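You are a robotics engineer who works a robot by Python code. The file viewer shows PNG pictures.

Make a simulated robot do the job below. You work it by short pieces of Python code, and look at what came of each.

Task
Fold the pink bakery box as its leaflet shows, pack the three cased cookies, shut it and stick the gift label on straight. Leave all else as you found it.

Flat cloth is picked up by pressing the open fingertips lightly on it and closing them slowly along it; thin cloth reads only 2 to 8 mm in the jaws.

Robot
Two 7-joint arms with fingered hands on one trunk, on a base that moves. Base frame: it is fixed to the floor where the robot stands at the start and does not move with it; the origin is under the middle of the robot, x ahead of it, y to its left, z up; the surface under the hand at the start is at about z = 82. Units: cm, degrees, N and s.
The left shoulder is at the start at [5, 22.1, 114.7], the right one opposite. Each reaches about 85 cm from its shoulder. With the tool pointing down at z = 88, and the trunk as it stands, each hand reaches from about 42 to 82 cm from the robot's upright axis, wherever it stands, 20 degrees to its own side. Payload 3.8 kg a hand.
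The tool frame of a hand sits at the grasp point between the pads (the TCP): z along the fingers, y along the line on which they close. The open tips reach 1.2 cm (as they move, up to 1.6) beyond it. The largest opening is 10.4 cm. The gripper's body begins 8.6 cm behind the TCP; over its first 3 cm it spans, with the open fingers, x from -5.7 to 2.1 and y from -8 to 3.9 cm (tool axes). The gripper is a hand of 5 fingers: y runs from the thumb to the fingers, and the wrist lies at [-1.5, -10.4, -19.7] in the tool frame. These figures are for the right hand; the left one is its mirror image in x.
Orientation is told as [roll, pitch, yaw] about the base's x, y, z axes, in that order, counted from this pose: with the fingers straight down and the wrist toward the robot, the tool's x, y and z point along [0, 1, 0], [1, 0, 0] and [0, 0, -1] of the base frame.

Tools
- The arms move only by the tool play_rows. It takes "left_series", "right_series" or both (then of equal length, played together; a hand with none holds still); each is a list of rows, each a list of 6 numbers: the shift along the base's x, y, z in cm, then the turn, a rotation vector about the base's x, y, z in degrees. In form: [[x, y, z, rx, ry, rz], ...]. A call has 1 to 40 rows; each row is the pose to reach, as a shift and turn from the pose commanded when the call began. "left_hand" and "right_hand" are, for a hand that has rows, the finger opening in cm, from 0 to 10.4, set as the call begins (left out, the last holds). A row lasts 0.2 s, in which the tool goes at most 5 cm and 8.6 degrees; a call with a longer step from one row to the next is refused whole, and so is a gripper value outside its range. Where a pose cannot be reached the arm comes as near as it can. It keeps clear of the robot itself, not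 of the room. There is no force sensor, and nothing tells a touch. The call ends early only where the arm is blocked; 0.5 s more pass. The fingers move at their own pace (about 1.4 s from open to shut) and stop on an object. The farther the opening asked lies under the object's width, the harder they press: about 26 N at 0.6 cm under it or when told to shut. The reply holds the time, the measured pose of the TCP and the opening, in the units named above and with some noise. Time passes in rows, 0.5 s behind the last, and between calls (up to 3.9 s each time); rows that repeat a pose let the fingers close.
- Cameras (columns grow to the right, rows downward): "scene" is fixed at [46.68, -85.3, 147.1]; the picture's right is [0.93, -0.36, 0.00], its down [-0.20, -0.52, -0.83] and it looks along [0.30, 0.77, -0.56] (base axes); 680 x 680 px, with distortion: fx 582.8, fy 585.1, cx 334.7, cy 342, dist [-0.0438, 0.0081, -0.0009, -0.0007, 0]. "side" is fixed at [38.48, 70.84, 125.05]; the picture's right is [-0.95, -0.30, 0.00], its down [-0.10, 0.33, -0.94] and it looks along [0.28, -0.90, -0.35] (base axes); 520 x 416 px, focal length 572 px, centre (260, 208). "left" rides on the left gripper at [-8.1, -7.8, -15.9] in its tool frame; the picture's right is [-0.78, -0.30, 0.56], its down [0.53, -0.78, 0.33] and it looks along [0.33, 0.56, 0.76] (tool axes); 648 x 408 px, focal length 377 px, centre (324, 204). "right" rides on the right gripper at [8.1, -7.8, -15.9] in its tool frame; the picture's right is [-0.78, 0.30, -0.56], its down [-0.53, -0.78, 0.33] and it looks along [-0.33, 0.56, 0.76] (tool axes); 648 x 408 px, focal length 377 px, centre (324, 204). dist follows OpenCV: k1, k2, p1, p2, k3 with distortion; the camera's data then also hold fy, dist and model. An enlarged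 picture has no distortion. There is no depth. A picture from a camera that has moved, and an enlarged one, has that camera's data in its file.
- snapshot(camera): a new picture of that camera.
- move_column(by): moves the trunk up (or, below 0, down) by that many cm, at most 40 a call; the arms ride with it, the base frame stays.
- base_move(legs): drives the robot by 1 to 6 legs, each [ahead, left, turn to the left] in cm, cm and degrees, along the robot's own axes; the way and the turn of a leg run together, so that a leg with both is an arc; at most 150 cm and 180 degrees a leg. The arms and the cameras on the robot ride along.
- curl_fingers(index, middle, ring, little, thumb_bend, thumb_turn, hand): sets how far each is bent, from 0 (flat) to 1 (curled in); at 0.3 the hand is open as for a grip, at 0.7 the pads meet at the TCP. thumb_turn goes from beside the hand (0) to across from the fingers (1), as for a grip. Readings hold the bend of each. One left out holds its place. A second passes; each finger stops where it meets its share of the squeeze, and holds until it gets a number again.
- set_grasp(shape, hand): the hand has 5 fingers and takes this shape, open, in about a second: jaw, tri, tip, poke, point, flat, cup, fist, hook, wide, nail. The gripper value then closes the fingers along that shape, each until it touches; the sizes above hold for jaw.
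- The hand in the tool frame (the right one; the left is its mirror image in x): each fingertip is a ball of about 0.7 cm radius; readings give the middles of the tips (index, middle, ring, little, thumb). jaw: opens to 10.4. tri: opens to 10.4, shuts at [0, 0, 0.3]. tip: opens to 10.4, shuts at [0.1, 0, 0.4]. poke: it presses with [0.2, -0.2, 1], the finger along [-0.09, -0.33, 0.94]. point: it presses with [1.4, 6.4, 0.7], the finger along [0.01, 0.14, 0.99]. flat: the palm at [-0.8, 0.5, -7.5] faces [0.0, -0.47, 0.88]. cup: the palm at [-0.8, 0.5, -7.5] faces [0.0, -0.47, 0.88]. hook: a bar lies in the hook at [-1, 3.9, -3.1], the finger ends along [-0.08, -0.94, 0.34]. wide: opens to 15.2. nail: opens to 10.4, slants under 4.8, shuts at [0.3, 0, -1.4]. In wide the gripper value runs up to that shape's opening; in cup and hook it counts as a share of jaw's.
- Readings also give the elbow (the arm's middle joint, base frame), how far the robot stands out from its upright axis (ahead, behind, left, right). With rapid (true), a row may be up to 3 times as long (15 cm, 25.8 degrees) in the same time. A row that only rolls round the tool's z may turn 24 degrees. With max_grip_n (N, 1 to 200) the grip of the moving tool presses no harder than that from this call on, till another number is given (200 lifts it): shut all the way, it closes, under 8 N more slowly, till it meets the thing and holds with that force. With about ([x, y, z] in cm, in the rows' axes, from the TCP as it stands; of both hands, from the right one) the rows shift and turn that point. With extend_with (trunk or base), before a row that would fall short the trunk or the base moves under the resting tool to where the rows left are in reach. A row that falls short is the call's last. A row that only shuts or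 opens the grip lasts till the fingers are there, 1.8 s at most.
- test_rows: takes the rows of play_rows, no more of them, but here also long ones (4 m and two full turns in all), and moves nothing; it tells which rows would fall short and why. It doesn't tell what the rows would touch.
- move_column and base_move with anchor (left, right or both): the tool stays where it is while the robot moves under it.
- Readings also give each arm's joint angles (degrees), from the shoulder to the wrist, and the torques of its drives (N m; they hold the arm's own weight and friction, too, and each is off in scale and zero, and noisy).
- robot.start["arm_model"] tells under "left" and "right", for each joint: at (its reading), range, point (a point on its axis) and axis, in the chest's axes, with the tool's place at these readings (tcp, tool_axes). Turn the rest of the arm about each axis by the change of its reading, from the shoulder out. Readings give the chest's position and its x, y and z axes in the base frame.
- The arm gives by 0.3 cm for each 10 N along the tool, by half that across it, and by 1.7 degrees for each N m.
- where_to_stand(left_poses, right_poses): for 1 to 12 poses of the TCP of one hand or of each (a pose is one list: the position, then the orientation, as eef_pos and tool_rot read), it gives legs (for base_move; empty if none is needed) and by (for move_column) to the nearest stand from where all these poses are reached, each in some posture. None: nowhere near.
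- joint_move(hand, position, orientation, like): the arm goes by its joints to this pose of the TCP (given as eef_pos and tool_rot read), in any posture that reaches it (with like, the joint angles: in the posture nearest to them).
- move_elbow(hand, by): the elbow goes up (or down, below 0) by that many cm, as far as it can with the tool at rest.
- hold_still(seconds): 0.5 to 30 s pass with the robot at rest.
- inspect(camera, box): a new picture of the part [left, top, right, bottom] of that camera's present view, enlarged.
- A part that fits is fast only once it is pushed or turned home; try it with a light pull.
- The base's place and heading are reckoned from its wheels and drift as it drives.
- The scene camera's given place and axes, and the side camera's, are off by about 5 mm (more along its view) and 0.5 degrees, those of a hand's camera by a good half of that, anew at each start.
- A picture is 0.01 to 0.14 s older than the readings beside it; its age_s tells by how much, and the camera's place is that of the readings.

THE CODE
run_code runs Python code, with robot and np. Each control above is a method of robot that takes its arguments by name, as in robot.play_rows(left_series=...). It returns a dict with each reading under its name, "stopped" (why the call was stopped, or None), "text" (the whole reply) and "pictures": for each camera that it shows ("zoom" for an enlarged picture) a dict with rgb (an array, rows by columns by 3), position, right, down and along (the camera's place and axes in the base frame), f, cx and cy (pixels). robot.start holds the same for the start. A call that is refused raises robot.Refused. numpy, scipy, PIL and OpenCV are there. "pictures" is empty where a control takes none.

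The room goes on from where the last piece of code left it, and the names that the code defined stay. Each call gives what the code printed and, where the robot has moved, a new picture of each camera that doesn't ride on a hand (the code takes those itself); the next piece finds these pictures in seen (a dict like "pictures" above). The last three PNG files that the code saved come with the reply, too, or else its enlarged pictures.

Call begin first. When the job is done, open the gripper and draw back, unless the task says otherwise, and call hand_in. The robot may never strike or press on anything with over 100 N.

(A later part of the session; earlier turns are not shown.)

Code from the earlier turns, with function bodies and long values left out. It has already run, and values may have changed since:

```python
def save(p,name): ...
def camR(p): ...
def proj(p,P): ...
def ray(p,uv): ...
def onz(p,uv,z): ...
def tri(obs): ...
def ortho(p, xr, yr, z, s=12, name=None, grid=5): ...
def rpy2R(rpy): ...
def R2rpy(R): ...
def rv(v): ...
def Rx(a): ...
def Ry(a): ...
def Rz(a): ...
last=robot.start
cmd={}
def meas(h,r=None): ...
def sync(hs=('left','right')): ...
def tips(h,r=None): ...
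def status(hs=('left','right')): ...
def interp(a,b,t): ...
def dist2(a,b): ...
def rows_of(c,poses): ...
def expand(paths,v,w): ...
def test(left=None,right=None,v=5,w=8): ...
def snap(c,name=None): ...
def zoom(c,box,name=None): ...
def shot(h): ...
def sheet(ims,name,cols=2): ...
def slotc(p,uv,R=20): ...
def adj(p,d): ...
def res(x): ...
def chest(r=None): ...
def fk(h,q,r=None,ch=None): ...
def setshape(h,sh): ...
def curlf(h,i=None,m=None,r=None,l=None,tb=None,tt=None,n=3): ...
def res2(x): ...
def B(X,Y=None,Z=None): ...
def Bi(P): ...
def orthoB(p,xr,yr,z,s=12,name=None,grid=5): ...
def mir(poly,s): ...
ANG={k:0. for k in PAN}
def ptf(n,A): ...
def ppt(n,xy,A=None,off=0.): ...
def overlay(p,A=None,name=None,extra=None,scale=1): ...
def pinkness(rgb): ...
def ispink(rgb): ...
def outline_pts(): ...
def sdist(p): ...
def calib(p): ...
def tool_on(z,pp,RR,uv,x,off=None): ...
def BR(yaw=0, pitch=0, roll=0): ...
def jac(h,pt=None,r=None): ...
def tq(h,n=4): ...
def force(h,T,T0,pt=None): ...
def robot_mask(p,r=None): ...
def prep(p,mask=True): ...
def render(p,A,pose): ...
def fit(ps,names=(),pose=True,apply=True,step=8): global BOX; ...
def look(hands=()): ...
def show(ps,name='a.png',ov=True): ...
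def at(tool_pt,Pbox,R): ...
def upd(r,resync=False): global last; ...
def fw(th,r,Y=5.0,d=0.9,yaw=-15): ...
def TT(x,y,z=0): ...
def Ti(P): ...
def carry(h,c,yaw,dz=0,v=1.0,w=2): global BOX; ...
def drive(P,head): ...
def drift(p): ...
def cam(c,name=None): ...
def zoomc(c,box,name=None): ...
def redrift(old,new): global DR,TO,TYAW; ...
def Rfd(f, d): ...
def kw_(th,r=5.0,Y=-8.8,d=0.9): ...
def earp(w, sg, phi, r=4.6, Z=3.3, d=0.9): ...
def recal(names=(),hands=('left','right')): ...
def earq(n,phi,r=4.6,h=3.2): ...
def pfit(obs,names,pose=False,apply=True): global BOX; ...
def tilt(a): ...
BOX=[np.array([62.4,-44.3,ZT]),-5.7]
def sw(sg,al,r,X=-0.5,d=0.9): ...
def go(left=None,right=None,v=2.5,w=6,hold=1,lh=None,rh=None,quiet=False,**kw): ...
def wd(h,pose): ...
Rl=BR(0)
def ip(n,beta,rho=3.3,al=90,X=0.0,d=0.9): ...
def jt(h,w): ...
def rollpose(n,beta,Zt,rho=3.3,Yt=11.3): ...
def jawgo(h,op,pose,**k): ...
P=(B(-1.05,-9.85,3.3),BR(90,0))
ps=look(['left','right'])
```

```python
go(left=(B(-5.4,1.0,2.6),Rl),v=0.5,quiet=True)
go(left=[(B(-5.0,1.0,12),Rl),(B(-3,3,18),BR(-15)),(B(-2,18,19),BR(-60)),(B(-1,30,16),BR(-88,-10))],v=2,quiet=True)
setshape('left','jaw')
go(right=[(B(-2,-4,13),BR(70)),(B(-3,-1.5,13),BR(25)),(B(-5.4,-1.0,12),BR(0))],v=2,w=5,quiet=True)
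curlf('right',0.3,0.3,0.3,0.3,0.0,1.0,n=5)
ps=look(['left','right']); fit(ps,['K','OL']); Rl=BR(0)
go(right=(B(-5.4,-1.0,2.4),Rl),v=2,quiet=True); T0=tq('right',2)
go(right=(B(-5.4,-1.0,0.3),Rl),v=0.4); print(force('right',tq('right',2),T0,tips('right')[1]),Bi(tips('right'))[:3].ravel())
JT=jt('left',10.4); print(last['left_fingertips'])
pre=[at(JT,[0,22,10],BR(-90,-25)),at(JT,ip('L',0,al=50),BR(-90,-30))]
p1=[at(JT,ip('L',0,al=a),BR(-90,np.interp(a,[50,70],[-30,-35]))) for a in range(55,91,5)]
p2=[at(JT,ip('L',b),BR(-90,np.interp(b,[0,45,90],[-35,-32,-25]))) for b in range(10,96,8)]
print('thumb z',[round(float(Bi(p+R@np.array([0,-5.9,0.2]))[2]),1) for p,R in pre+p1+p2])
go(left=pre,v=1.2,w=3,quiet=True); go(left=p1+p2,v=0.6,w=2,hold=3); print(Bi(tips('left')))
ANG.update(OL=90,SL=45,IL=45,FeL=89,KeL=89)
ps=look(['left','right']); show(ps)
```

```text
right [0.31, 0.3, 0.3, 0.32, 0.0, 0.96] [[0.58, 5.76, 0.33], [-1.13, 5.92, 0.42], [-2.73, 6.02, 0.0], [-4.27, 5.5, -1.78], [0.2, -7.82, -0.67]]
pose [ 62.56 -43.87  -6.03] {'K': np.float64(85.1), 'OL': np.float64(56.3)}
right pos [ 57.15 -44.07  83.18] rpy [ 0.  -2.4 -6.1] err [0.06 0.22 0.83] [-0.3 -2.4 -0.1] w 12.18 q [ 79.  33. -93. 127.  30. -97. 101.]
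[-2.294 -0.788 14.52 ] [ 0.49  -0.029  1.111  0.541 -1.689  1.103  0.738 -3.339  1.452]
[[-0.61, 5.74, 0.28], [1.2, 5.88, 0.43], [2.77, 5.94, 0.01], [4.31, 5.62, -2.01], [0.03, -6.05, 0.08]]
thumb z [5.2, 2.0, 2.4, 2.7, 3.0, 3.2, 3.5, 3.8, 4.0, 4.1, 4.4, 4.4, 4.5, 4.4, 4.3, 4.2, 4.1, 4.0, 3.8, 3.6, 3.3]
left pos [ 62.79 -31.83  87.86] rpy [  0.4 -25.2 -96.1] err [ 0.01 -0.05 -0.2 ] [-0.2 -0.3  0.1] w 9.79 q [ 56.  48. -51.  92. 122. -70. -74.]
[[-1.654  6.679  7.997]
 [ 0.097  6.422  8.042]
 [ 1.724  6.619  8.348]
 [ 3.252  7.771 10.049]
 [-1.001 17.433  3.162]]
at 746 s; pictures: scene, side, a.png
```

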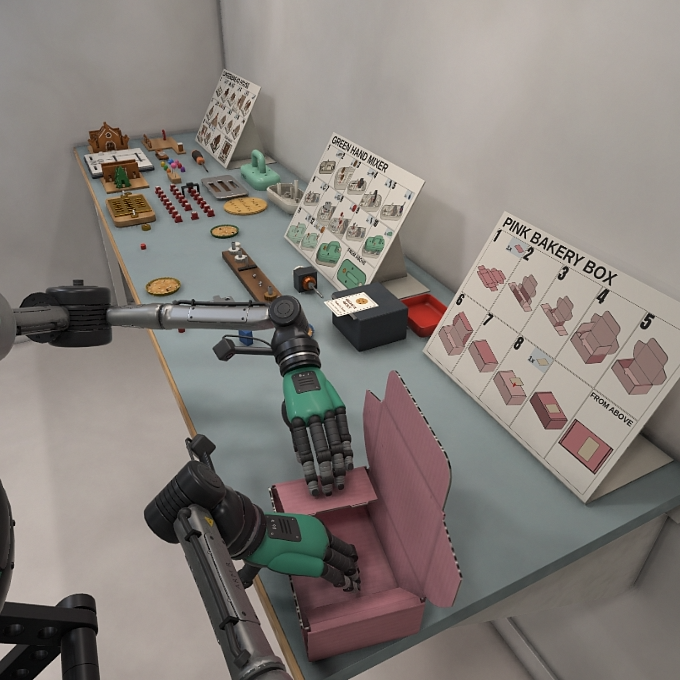

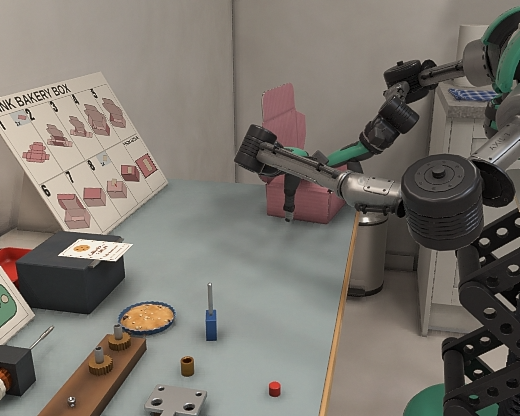

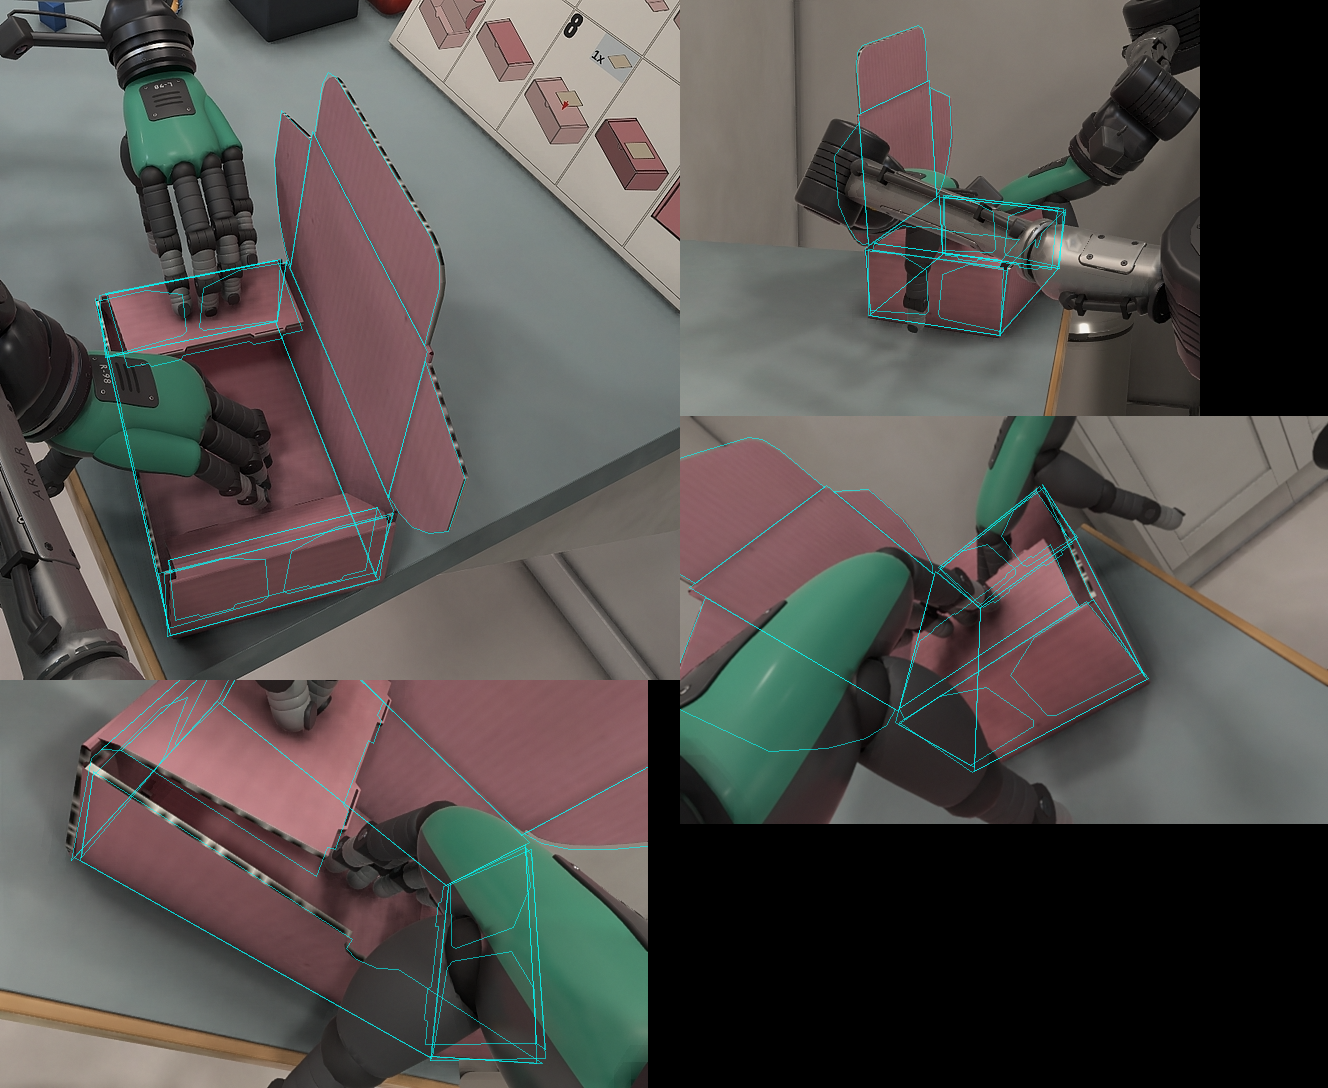

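```python
h,w1,_,pit=rollpose('L',98,4.6,Yt=11.5)
for t in np.linspace(0,1,8)[1:]:
    w=10.2+(w1+0.8-10.2)*t
    jawgo(h,w,at(jt(h,w),ip('L',90+8*t),BR(-90,-25+(pit+25)*t)),v=0.5,w=2,hold=1,quiet=True)
print(last['left_width'],Bi(tips('left'))[[0,1,2,4]].ravel())
for b,Zt,rho in ((110,4.5,3.3),(122,4.4,3.3),(134,4.2,3.3),(145,4.0,3.4),(153,3.8,3.6),(161,3.4,3.9)):
    h,w,pose,pit=rollpose('L',b,Zt,rho,Yt=11.45); jawgo(h,w,pose,v=0.35,w=2,hold=2,quiet=True)
    print(b,round(w,2),round(pit),last['left_width'],Bi(tips('left'))[[1,4]].ravel())
ANG.update(SL=79,IL=79)
ps=look(['left','right']); show(ps,ov=False)
```

```text
5.08 [-1.639  6.48   7.555  0.141  6.517  7.601  1.719  6.637  7.886 -0.892 12.367  4.17 ]
110 4.2 -25 4.0 [-0.13   6.225  6.862 -1.231 11.565  4.743]
122 3.87 -19 3.75 [ 0.017  6.354  6.259 -1.015 11.529  4.524]
134 3.49 -14 3.33 [-0.063  6.528  5.44  -1.079 11.466  4.446]
145 3.11 -9 2.76 [-0.017  6.938  4.725 -1.049 11.116  4.198]
153 2.83 -4 2.77 [-0.     6.922  4.223 -1.183 11.327  4.002]
161 2.51 -1 2.32 [-0.072  7.565  3.45  -1.234 11.307  3.556]
at 764 s; pictures: scene, side, a.png
```

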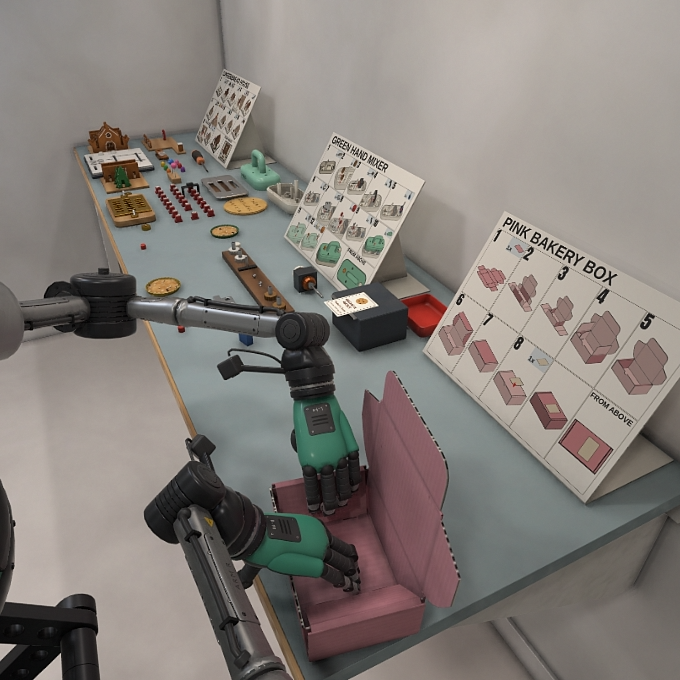

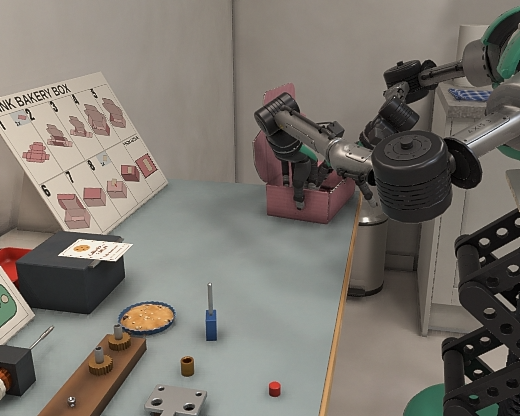

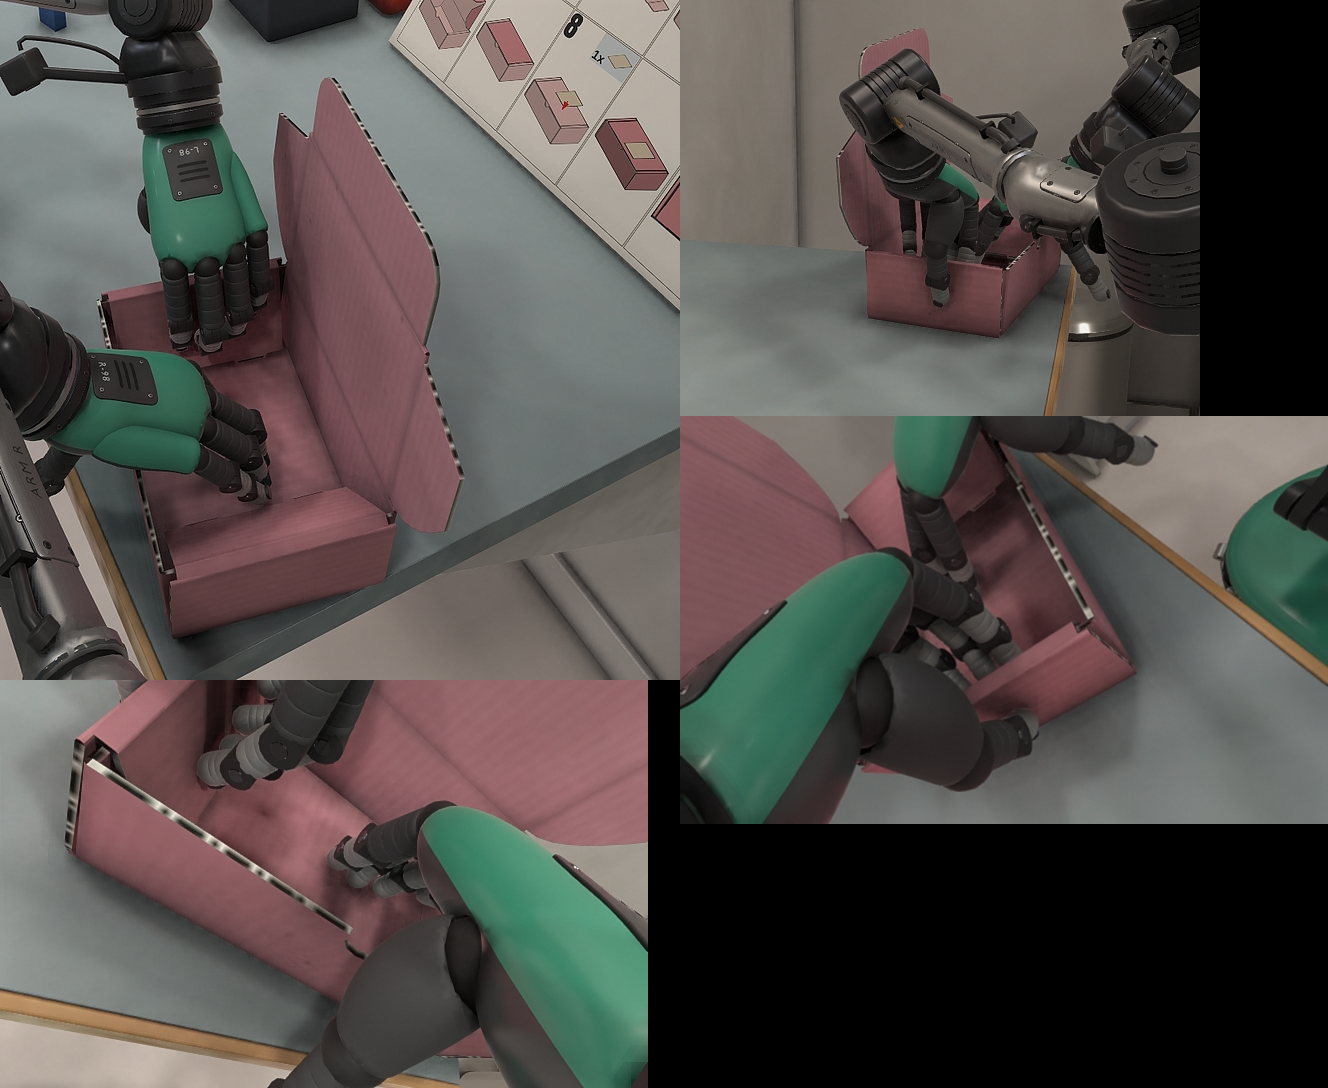

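```python
h,w,pose,pit=rollpose('L',169,3.0,4.1,Yt=11.4); jawgo(h,w,pose,v=0.35,w=2,hold=2,quiet=True)
P=(B(-1.05,9.95,3.2),BR(-90,0))
for op in (1.0,0):
    jawgo('left',op,P,v=0.2,w=1,hold=7,quiet=True); print(op,last['left_width'],Bi(tips('left'))[[0,1,2,4]].ravel())
jawgo('left',3.0,P,hold=5,quiet=True); jawgo('left',5.0,P,hold=5,quiet=True)
go(left=[(B(-1.05,9.95,11),BR(-90,0)),(B(-2,18,16),BR(-70,5))],v=1.2,quiet=True)
go(right=(B(-5.4,-1.0,2.6),Rl),v=0.5,quiet=True)
go(right=[(B(-5.0,-1.0,12),Rl),(B(-3,-6,17),BR(20,5))],v=2,quiet=True)
ANG.update(SL=90,IL=90)
ps=look(['left','right']); fit(ps,['K']); show(ps)
zoom('right',[0,0,260,200],'b.png')
zoom('scene',[260,450,400,570],'c.png')
```

```text
1.0 1.85 [-1.676  8.046  3.185  0.003  7.911  3.27   1.66   8.016  3.644 -1.209 10.935  3.439]
0 1.85 [-1.667  8.047  3.186  0.012  7.912  3.268  1.67   8.017  3.639 -1.2   10.936  3.439]
pose [ 62.46 -43.78  -5.73] {'K': np.float64(85.7)}
at 782 s; pictures: scene, side, a.png, b.png, c.png
```

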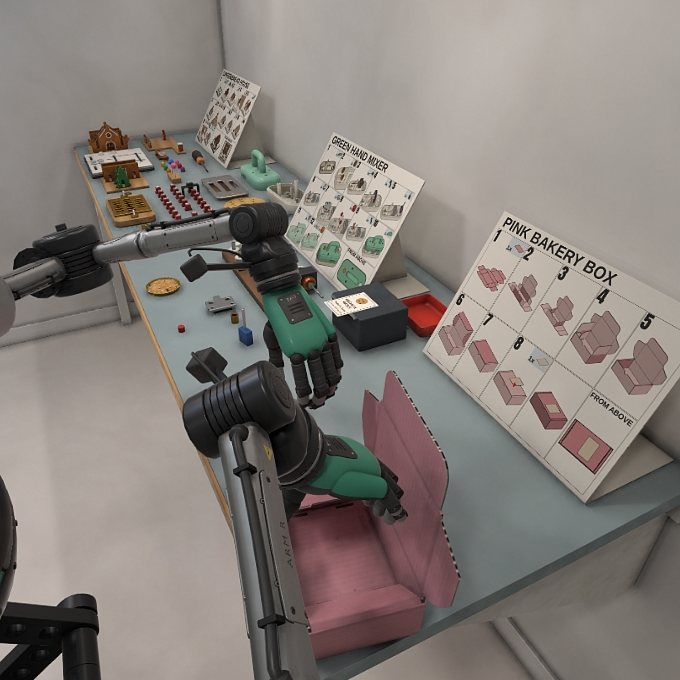

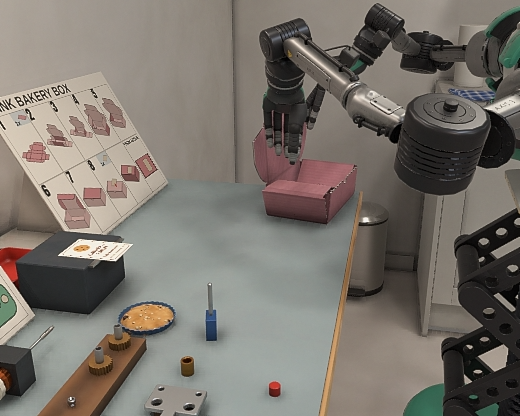

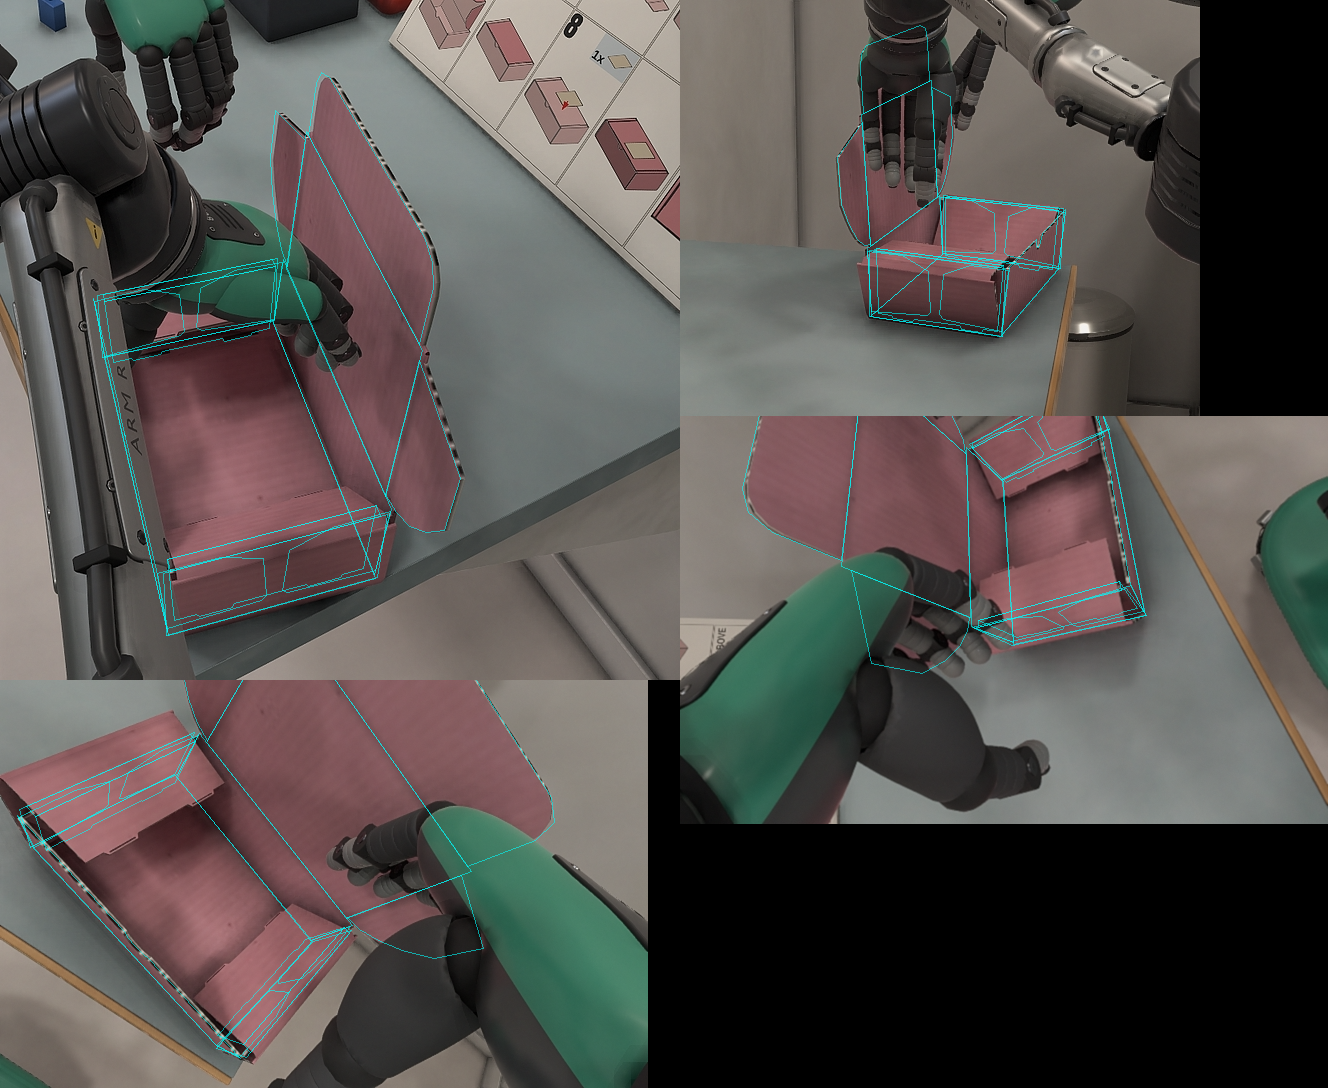

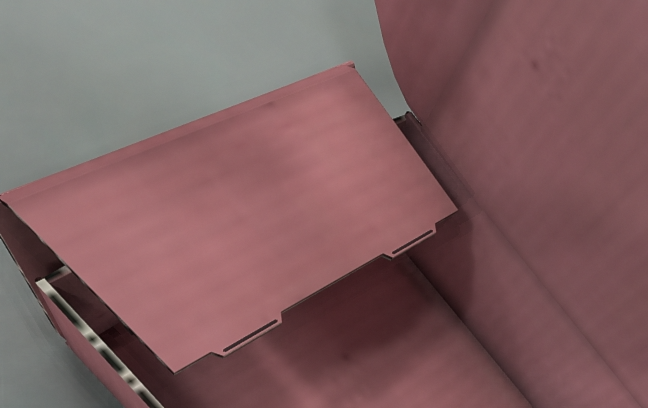

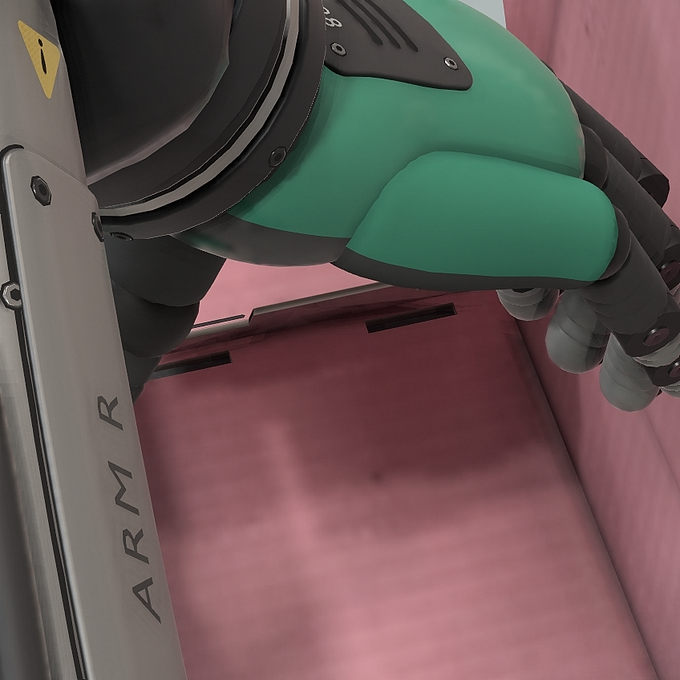

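```python
ANG.update(OL=72,SL=55,IL=55,SR=80,IR=80)
u,v=proj(ps[3],B(0,-8,2))[0]; z1=zoomc('right',[u-110,v-70,u+110,v+70])
u,v=proj(ps[2],B(0,-8,2))[0]; z2=zoomc('left',[u-110,max(v-70,0),u+110,max(v-70,0)+140])
z3=zoomc('side',[290,145,370,209])
sheet([z1,z2,z3,overlay(z2)],'a.png')
```

```text
at 782 s; pictures: a.png
```

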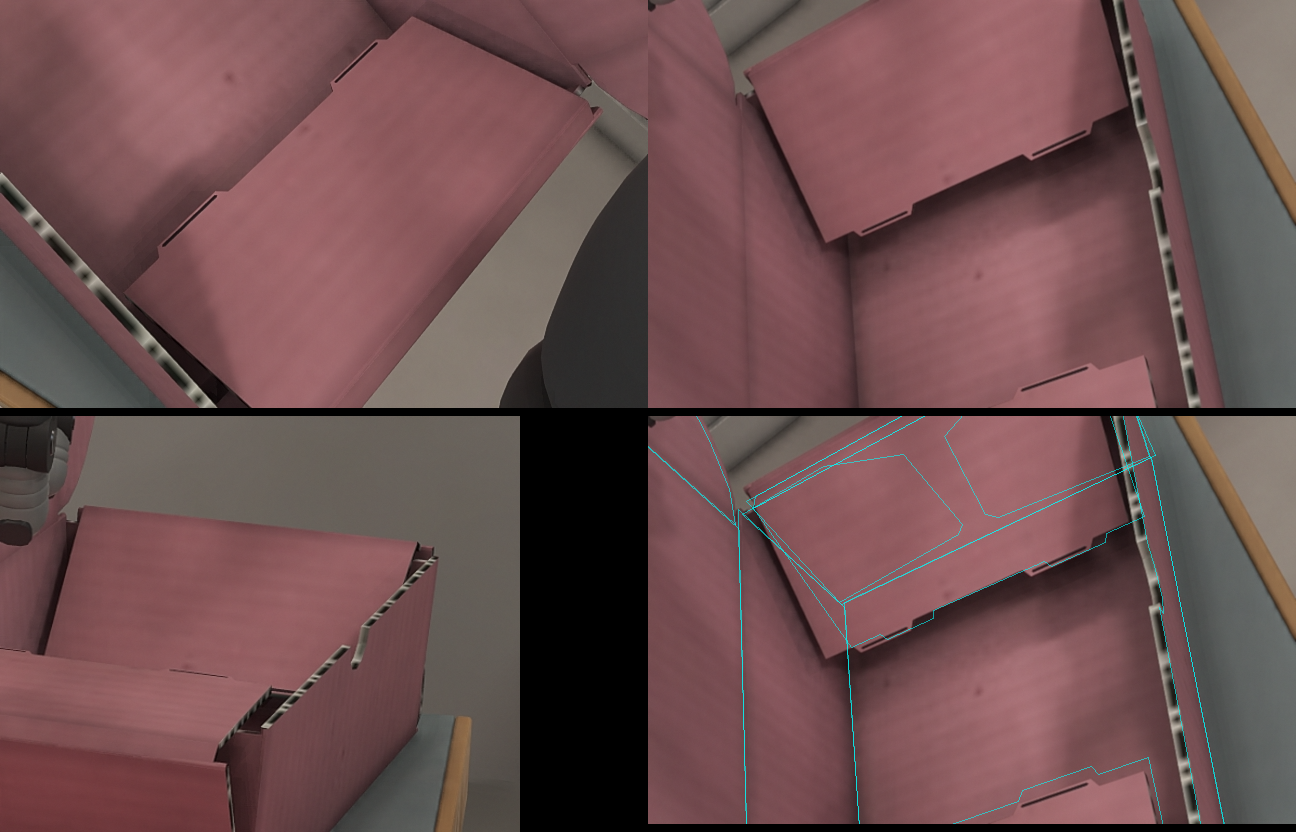

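```python
Rl=BR(0)
go(right=[(B(-5.0,-0.5,13),Rl),(B(-5.4,-0.3,10),Rl),(B(-5.4,-0.3,2.4),Rl)],v=2,quiet=True); T0=tq('right',2)
go(right=(B(-5.4,-0.3,0.2),Rl),v=0.4); print(force('right',tq('right',2),T0,tips('right')[1]),Bi(tips('right'))[:3].ravel())
def rolldown(n):
    sg=1 if n=='L' else -1; h='left' if n=='L' else 'right'
    jawgo(h,7.5,at(jt(h,7.5),[0,7.2*sg,12],BR(-90*sg,-20)),v=2,hold=4,quiet=True)
    jawgo(h,7.5,at(jt(h,7.5),[0,7.0*sg,8.0],BR(-90*sg,-22)),v=0.8,quiet=True)
    for op in (6.5,5.6,4.9): jawgo(h,op,at(jt(h,op),ip(n,100),BR(-90*sg,-25)),v=0.5,w=2,hold=1,quiet=True)
    for b,Zt,rho in ((112,4.5,3.4),(125,4.2,3.6),(138,3.7,4.0),(148,3.0,4.6),(156,2.5,5.1),(162,2.3,5.4)):
        h,w,pose,pit=rollpose(n,b,Zt,rho,Yt=11.4); jawgo(h,w,pose,v=0.35,w=2,hold=2,quiet=True)
        print(b,round(w,2),round(pit),last[h+'_width'],Bi(tips(h))[[1,4]].ravel())
rolldown('L')
ps=look(['left','right']); show(ps,ov=False)
```

```text
right pos [ 57.18 -43.39  83.27] rpy [ 0.1 -2.4 -6. ] err [0.12 0.15 1.02] [-0.1 -2.4 -0.3] w 12.19 q [ 83.  31. -97. 126.  32. -96. 104.]
[-3.328 -1.472 15.152] [ 0.709  0.612  1.147  0.629 -1.098  1.008  0.851 -2.73   1.371]
112 4.17 -23 4.39 [-0.128  6.358  6.606 -1.212 11.848  4.391]
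125 3.96 -17 4.0 [ 0.023  6.124  5.852 -1.089 11.561  4.218]
138 3.73 -10 3.33 [-0.04   6.592  4.649 -1.115 11.318  3.747]
148 3.55 -6 3.47 [ 0.059  6.403  3.65  -1.042 11.494  3.055]
156 3.23 -1 3.31 [ 0.052  6.708  2.623 -0.98  11.537  2.616]
162 2.88 4 2.66 [ 0.118  7.21   1.892 -1.031 11.162  2.525]
at 806 s; pictures: scene, side, a.png
```

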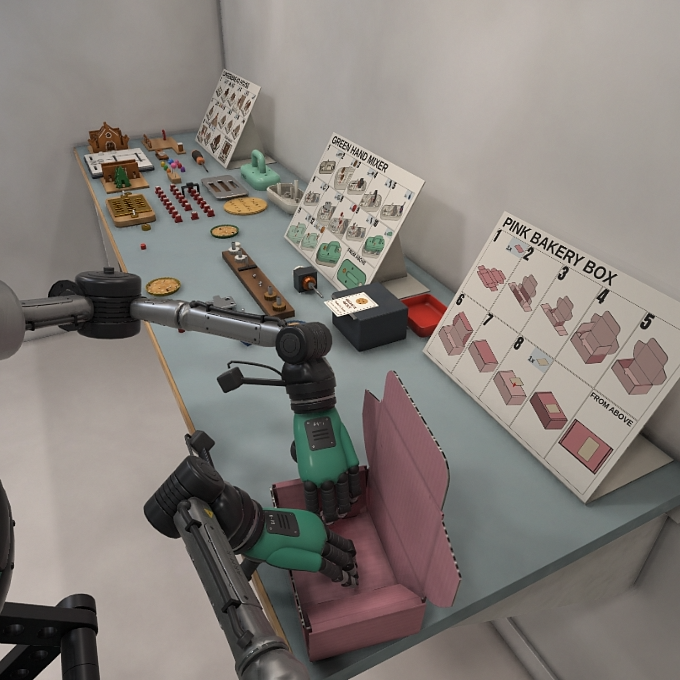

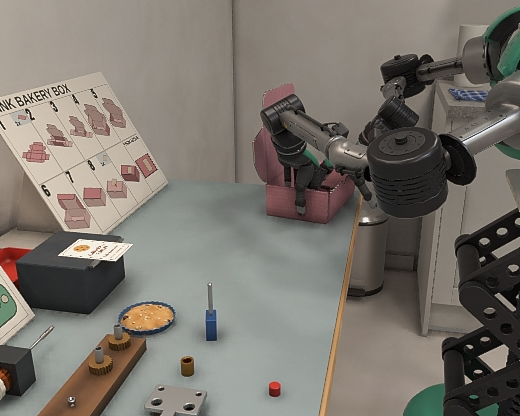

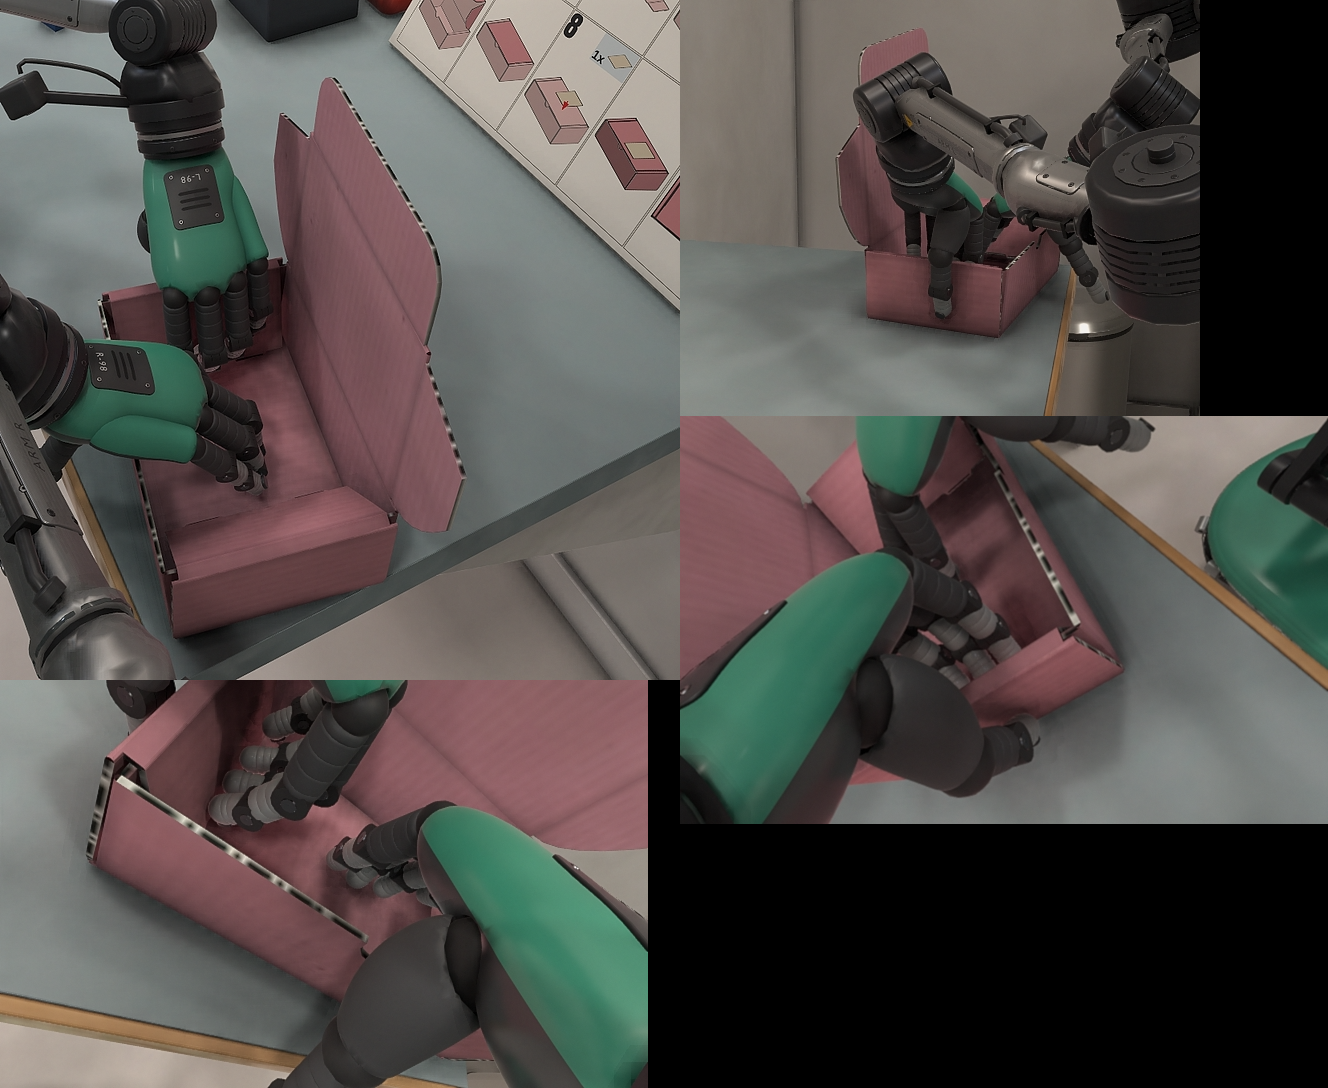

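```python
def pinchpose(n,wd_,Zf=1.4,pit=8,Yt=11.15):
    sg=1 if n=='L' else -1; h='left' if n=='L' else 'right'
    R=BR(-90*sg,pit); return at(jt(h,wd_),[0,sg*(Yt-(wd_+1.45)*np.cos(np.radians(pit))),Zf],R)
T0=tq('left',2)
jawgo('left',2.7,pinchpose('L',2.7,Yt=11.25),v=0.3,w=1,hold=2,quiet=True); print(last['left_width'],Bi(tips('left'))[[0,1,2,4]].ravel())
for op,wd_ in ((0,2.0),(0,1.4)):
    jawgo('left',op,pinchpose('L',wd_),v=0.15,w=1,hold=7,quiet=True); print(op,last['left_width'],Bi(tips('left'))[[0,1,2,4]].ravel(),force('left',tq('left',2),T0)@Rz(BOX[1]))
zoom('right',[60,0,380,200],'b.png')
```

```text
2.55 [-1.589  7.051  1.27   0.111  7.095  1.345  1.719  7.029  1.768 -1.    11.327  2.106]
0 1.34 [-1.575  8.552  1.447  0.015  8.562  1.475  1.676  8.526  1.678 -1.109 10.447  1.833] [ 0.154  5.479 -0.508]
0 1.18 [-1.617  8.652  1.397  0.014  8.74   1.478  1.614  8.627  1.762 -1.064 10.506  1.781] [0.496 2.033 1.716]
at 816 s; pictures: scene, side, b.png
```

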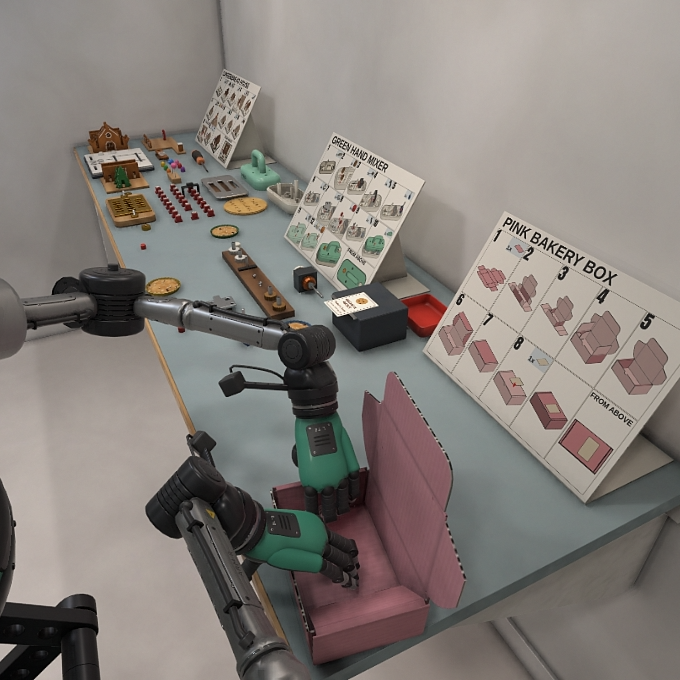

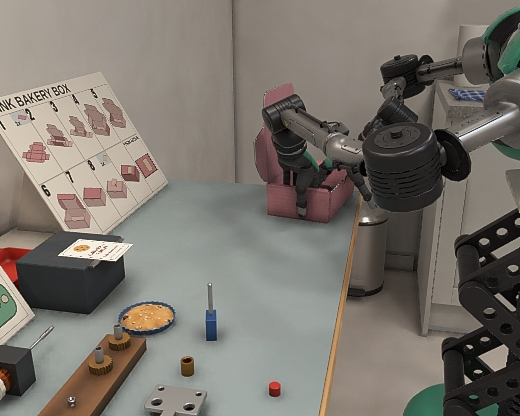

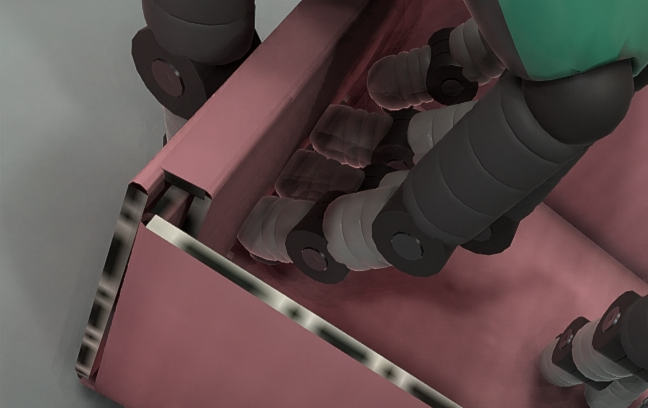

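```python
P=cmd['left']
jawgo('left',2.2,P,hold=5,quiet=True); jawgo('left',4.5,P,hold=5,quiet=True)
go(left=[(P[0]+[0,0,10],P[1]),(B(-2,18,16),BR(-70,5))],v=1.2,quiet=True)
upd(robot.hold_still(seconds=10))
ANG.update(OL=90,SL=90,IL=90,OR=82,SR=68,IR=68)
ps=look(['left','right']); fit(ps,['K']); 
z1=zoomc('right',[60,0,380,200]); z2=zoomc('scene',[260,460,390,590])
sheet([z1,overlay(z1),z2['rgb'][60:468,:648],np.array(overlay(z2))[60:468,:648]],'a.png')
```

```text
pose [ 62.75 -44.22  -4.95] {'K': np.float64(86.0)}
at 834 s; pictures: scene, side, a.png
```

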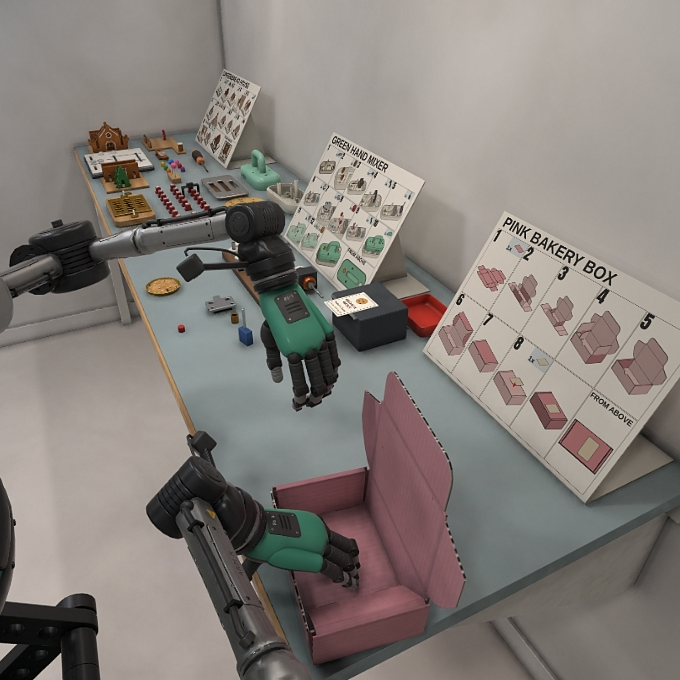

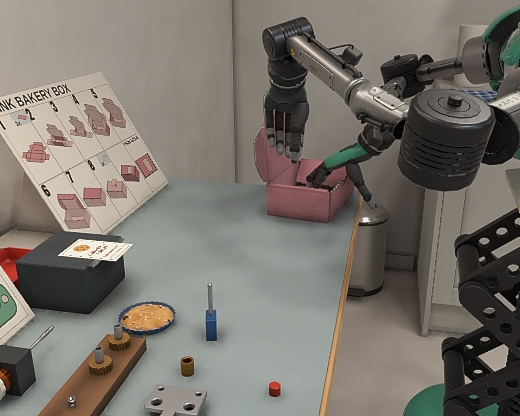

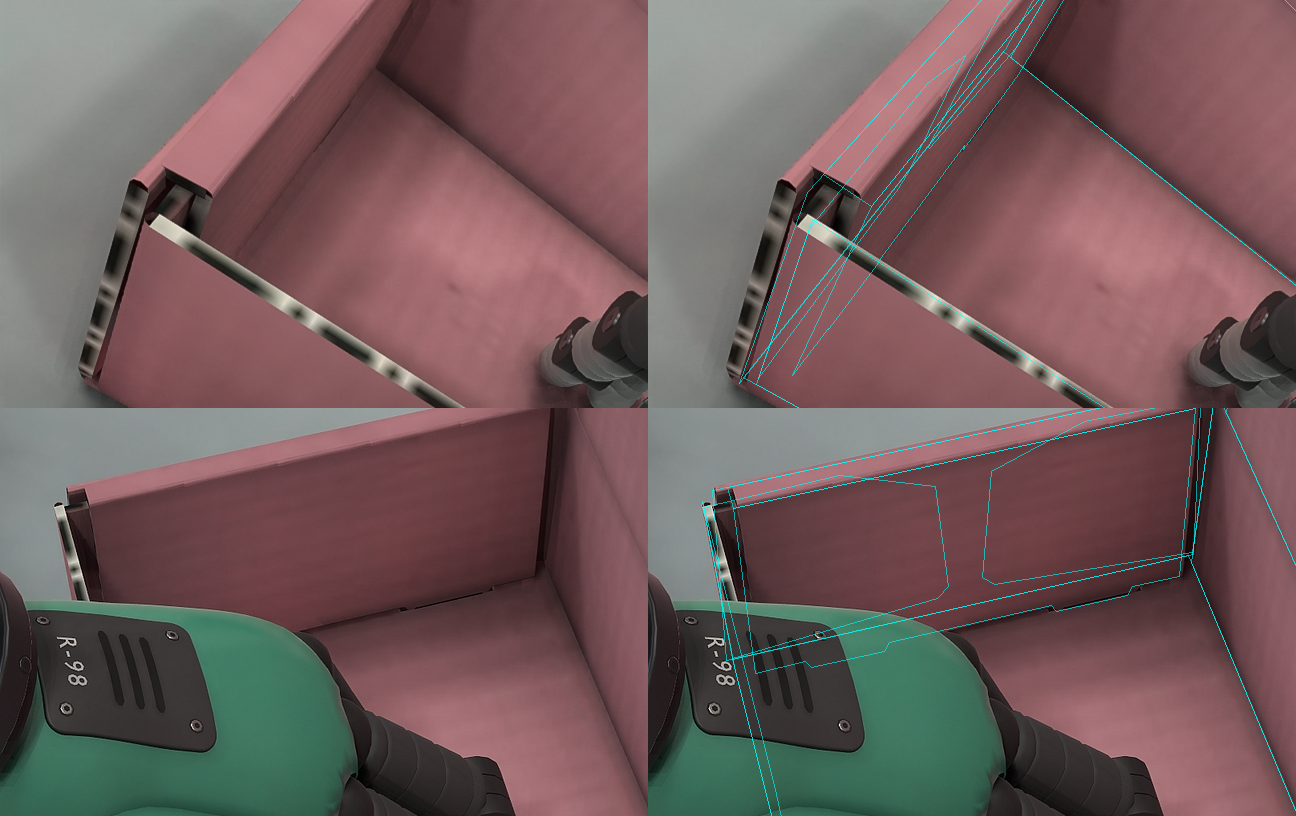

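```python
Rl=BR(0)
go(right=(cmd['right'][0]+[0,0,2.4],None),v=0.5,quiet=True)
go(right=[(B(-5.0,-0.5,12),Rl),(B(-2.5,-2,14),BR(25)),(B(-2,-6,14),BR(70)),(B(-1,-13,14),BR(88,-10))],v=2,w=5,quiet=True)
setshape('right','jaw')
curlf('left',0.3,0.3,0.3,0.3,0.0,1.0,n=5)
go(left=[(B(-3,8,15),BR(-40)),(B(-4,2,13),BR(-10)),(B(-5.4,1.0,12),BR(0))],v=2,w=5,quiet=True)
ps=look(['left','right']); fit(ps,['K']); Rl=BR(0)
go(left=(B(-5.4,0.8,2.4),Rl),v=2,quiet=True); T0=tq('left',2)
go(left=(B(-5.4,0.8,0.25),Rl),v=0.4); print(force('left',tq('left',2),T0,tips('left')[1]),Bi(tips('left'))[:3].ravel())
n='R'; sg=-1; h='right'
jawgo(h,5.5,at(jt(h,5.5),[0,-6.0,11],BR(90,-15)),v=2,hold=5,quiet=True)
jawgo(h,5.5,at(jt(h,5.5),[0,-6.0,6.2],BR(90,-15)),v=0.8,quiet=True)
jawgo(h,4.6,at(jt(h,4.6),[0,-6.1,5.4],BR(90,-13)),v=0.5,hold=2,quiet=True)
for b,Zt,rho in ((138,3.7,4.0),(148,3.0,4.6),(156,2.5,5.1),(162,2.3,5.4)):
    h,w,pose,pit=rollpose(n,b,Zt,rho,Yt=11.45); jawgo(h,w,pose,v=0.35,w=2,hold=2,quiet=True)
    print(b,round(w,2),round(pit),last[h+'_width'],Bi(tips(h))[[1,4]].ravel())
jawgo(h,2.7,pinchpose('R',2.7,Zf=1.3,Yt=11.3),v=0.3,w=1,hold=2,quiet=True); print(last['right_width'],Bi(tips('right'))[[0,1,2,4]].ravel())
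zoom('left',[330,0,648,200],'b.png')
```

```text
left [0.31, 0.3, 0.3, 0.3, 0.0, 0.98] [[-0.64, 5.76, 0.27], [1.11, 5.86, 0.42], [2.82, 5.95, -0.02], [4.32, 5.66, -1.92], [-0.25, -7.84, -0.68]]
pose [ 62.74 -44.14  -4.94] {'K': np.float64(86.1)}
left pos [ 57.54 -42.97  83.36] rpy [-0.2 -2.6 -4.7] err [ 0.11 -0.09  1.06] [-0.4 -2.6  0.2] w 12.13 q [ 74.  30. -88. 124.  26. -90.  86.]
[-3.529  1.271 17.907] [0.642 0.163 1.205 0.457 1.881 0.997 0.584 3.514 1.425]
138 3.78 -10 3.76 [  0.078  -6.095   4.716  -1.078 -11.651   3.694]
148 3.6 -6 3.51 [ -0.001  -6.398   3.813  -1.107 -11.561   3.185]
156 3.28 -1 3.19 [  0.04   -6.508   2.671  -1.034 -11.217   2.609]
162 2.93 4 2.74 [  0.135  -6.908   2.167  -1.05  -11.29    2.549]
2.79 [ -1.684  -6.944   1.345  -0.004  -6.974   1.357   1.637  -6.915   1.779  -1.098 -11.208   2.05 ]
at 869 s; pictures: scene, side, b.png
```

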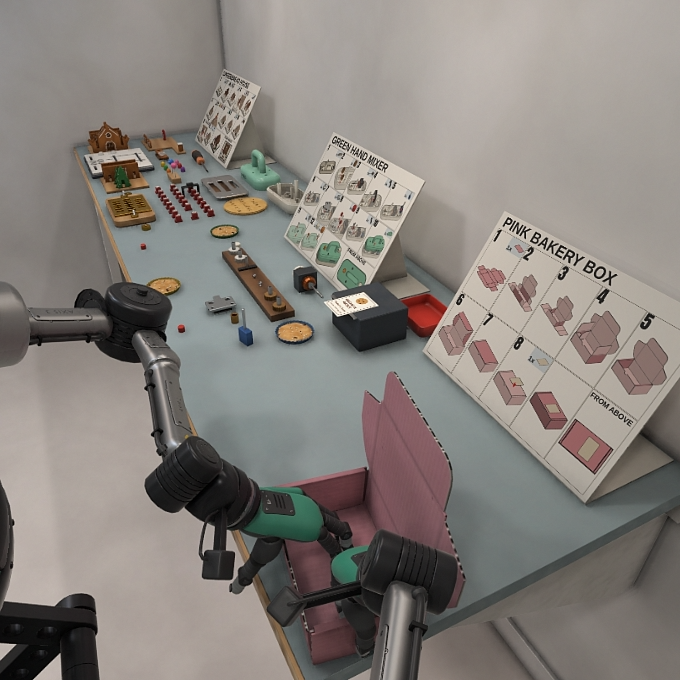

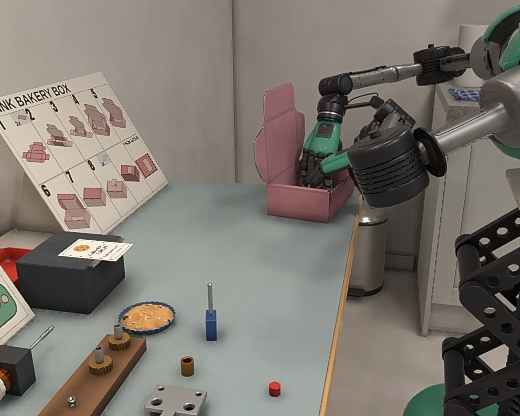

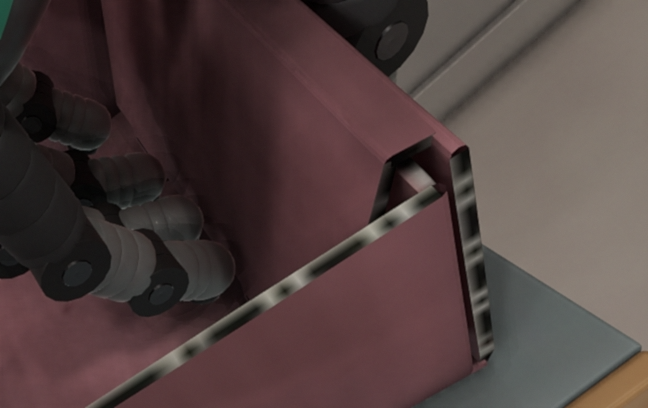

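```python
for op,wd_ in ((0,1.5),(0,1.1)):
    jawgo('right',op,pinchpose('R',wd_,Zf=1.35),v=0.15,w=1,hold=7,quiet=True); print(op,last['right_width'],Bi(tips('right'))[[0,1,2,4]].ravel())
P=cmd['right']
jawgo('right',2.2,P,hold=5,quiet=True); jawgo('right',4.5,P,hold=5,quiet=True)
go(right=[(P[0]+[0,0,10],P[1]),(B(-1,-18,16),BR(80,5))],v=1.2,quiet=True)
go(left=(cmd['left'][0]+[0,0,2.4],None),v=0.5,quiet=True)
go(left=[(B(-5,1,12),Rl),(B(-4,8,14),BR(-25,5))],v=2,quiet=True)
upd(robot.hold_still(seconds=15))
ANG.update(OR=90,SR=90,IR=90)
ps=look(['left','right']); fit(ps,['K']); show(ps)
u,v=proj(ps[2],B(0,-9.5,1.5))[0]; z1=zoomc('left',[u-95,max(v-60,0),u+95,max(v-60,0)+120])
z2=zoomc('scene',[265,455,385,575])
sheet([z1,overlay(z1),z2['rgb'][60:468,:648],np.array(overlay(z2))[60:468,:648]],'b.png')
```

```text
0 1.04 [ -1.42   -9.087   1.597   0.171  -8.868   1.602   1.741  -8.982   1.888  -1.075 -10.916   2.018]
0 1.03 [ -1.376  -8.942   1.492   0.144  -8.899   1.606   1.713  -9.014   1.895  -0.942 -10.887   1.954]
pose [ 62.73 -44.19  -5.32] {'K': np.float64(86.0)}
at 901 s; pictures: scene, side, a.png, b.png
```

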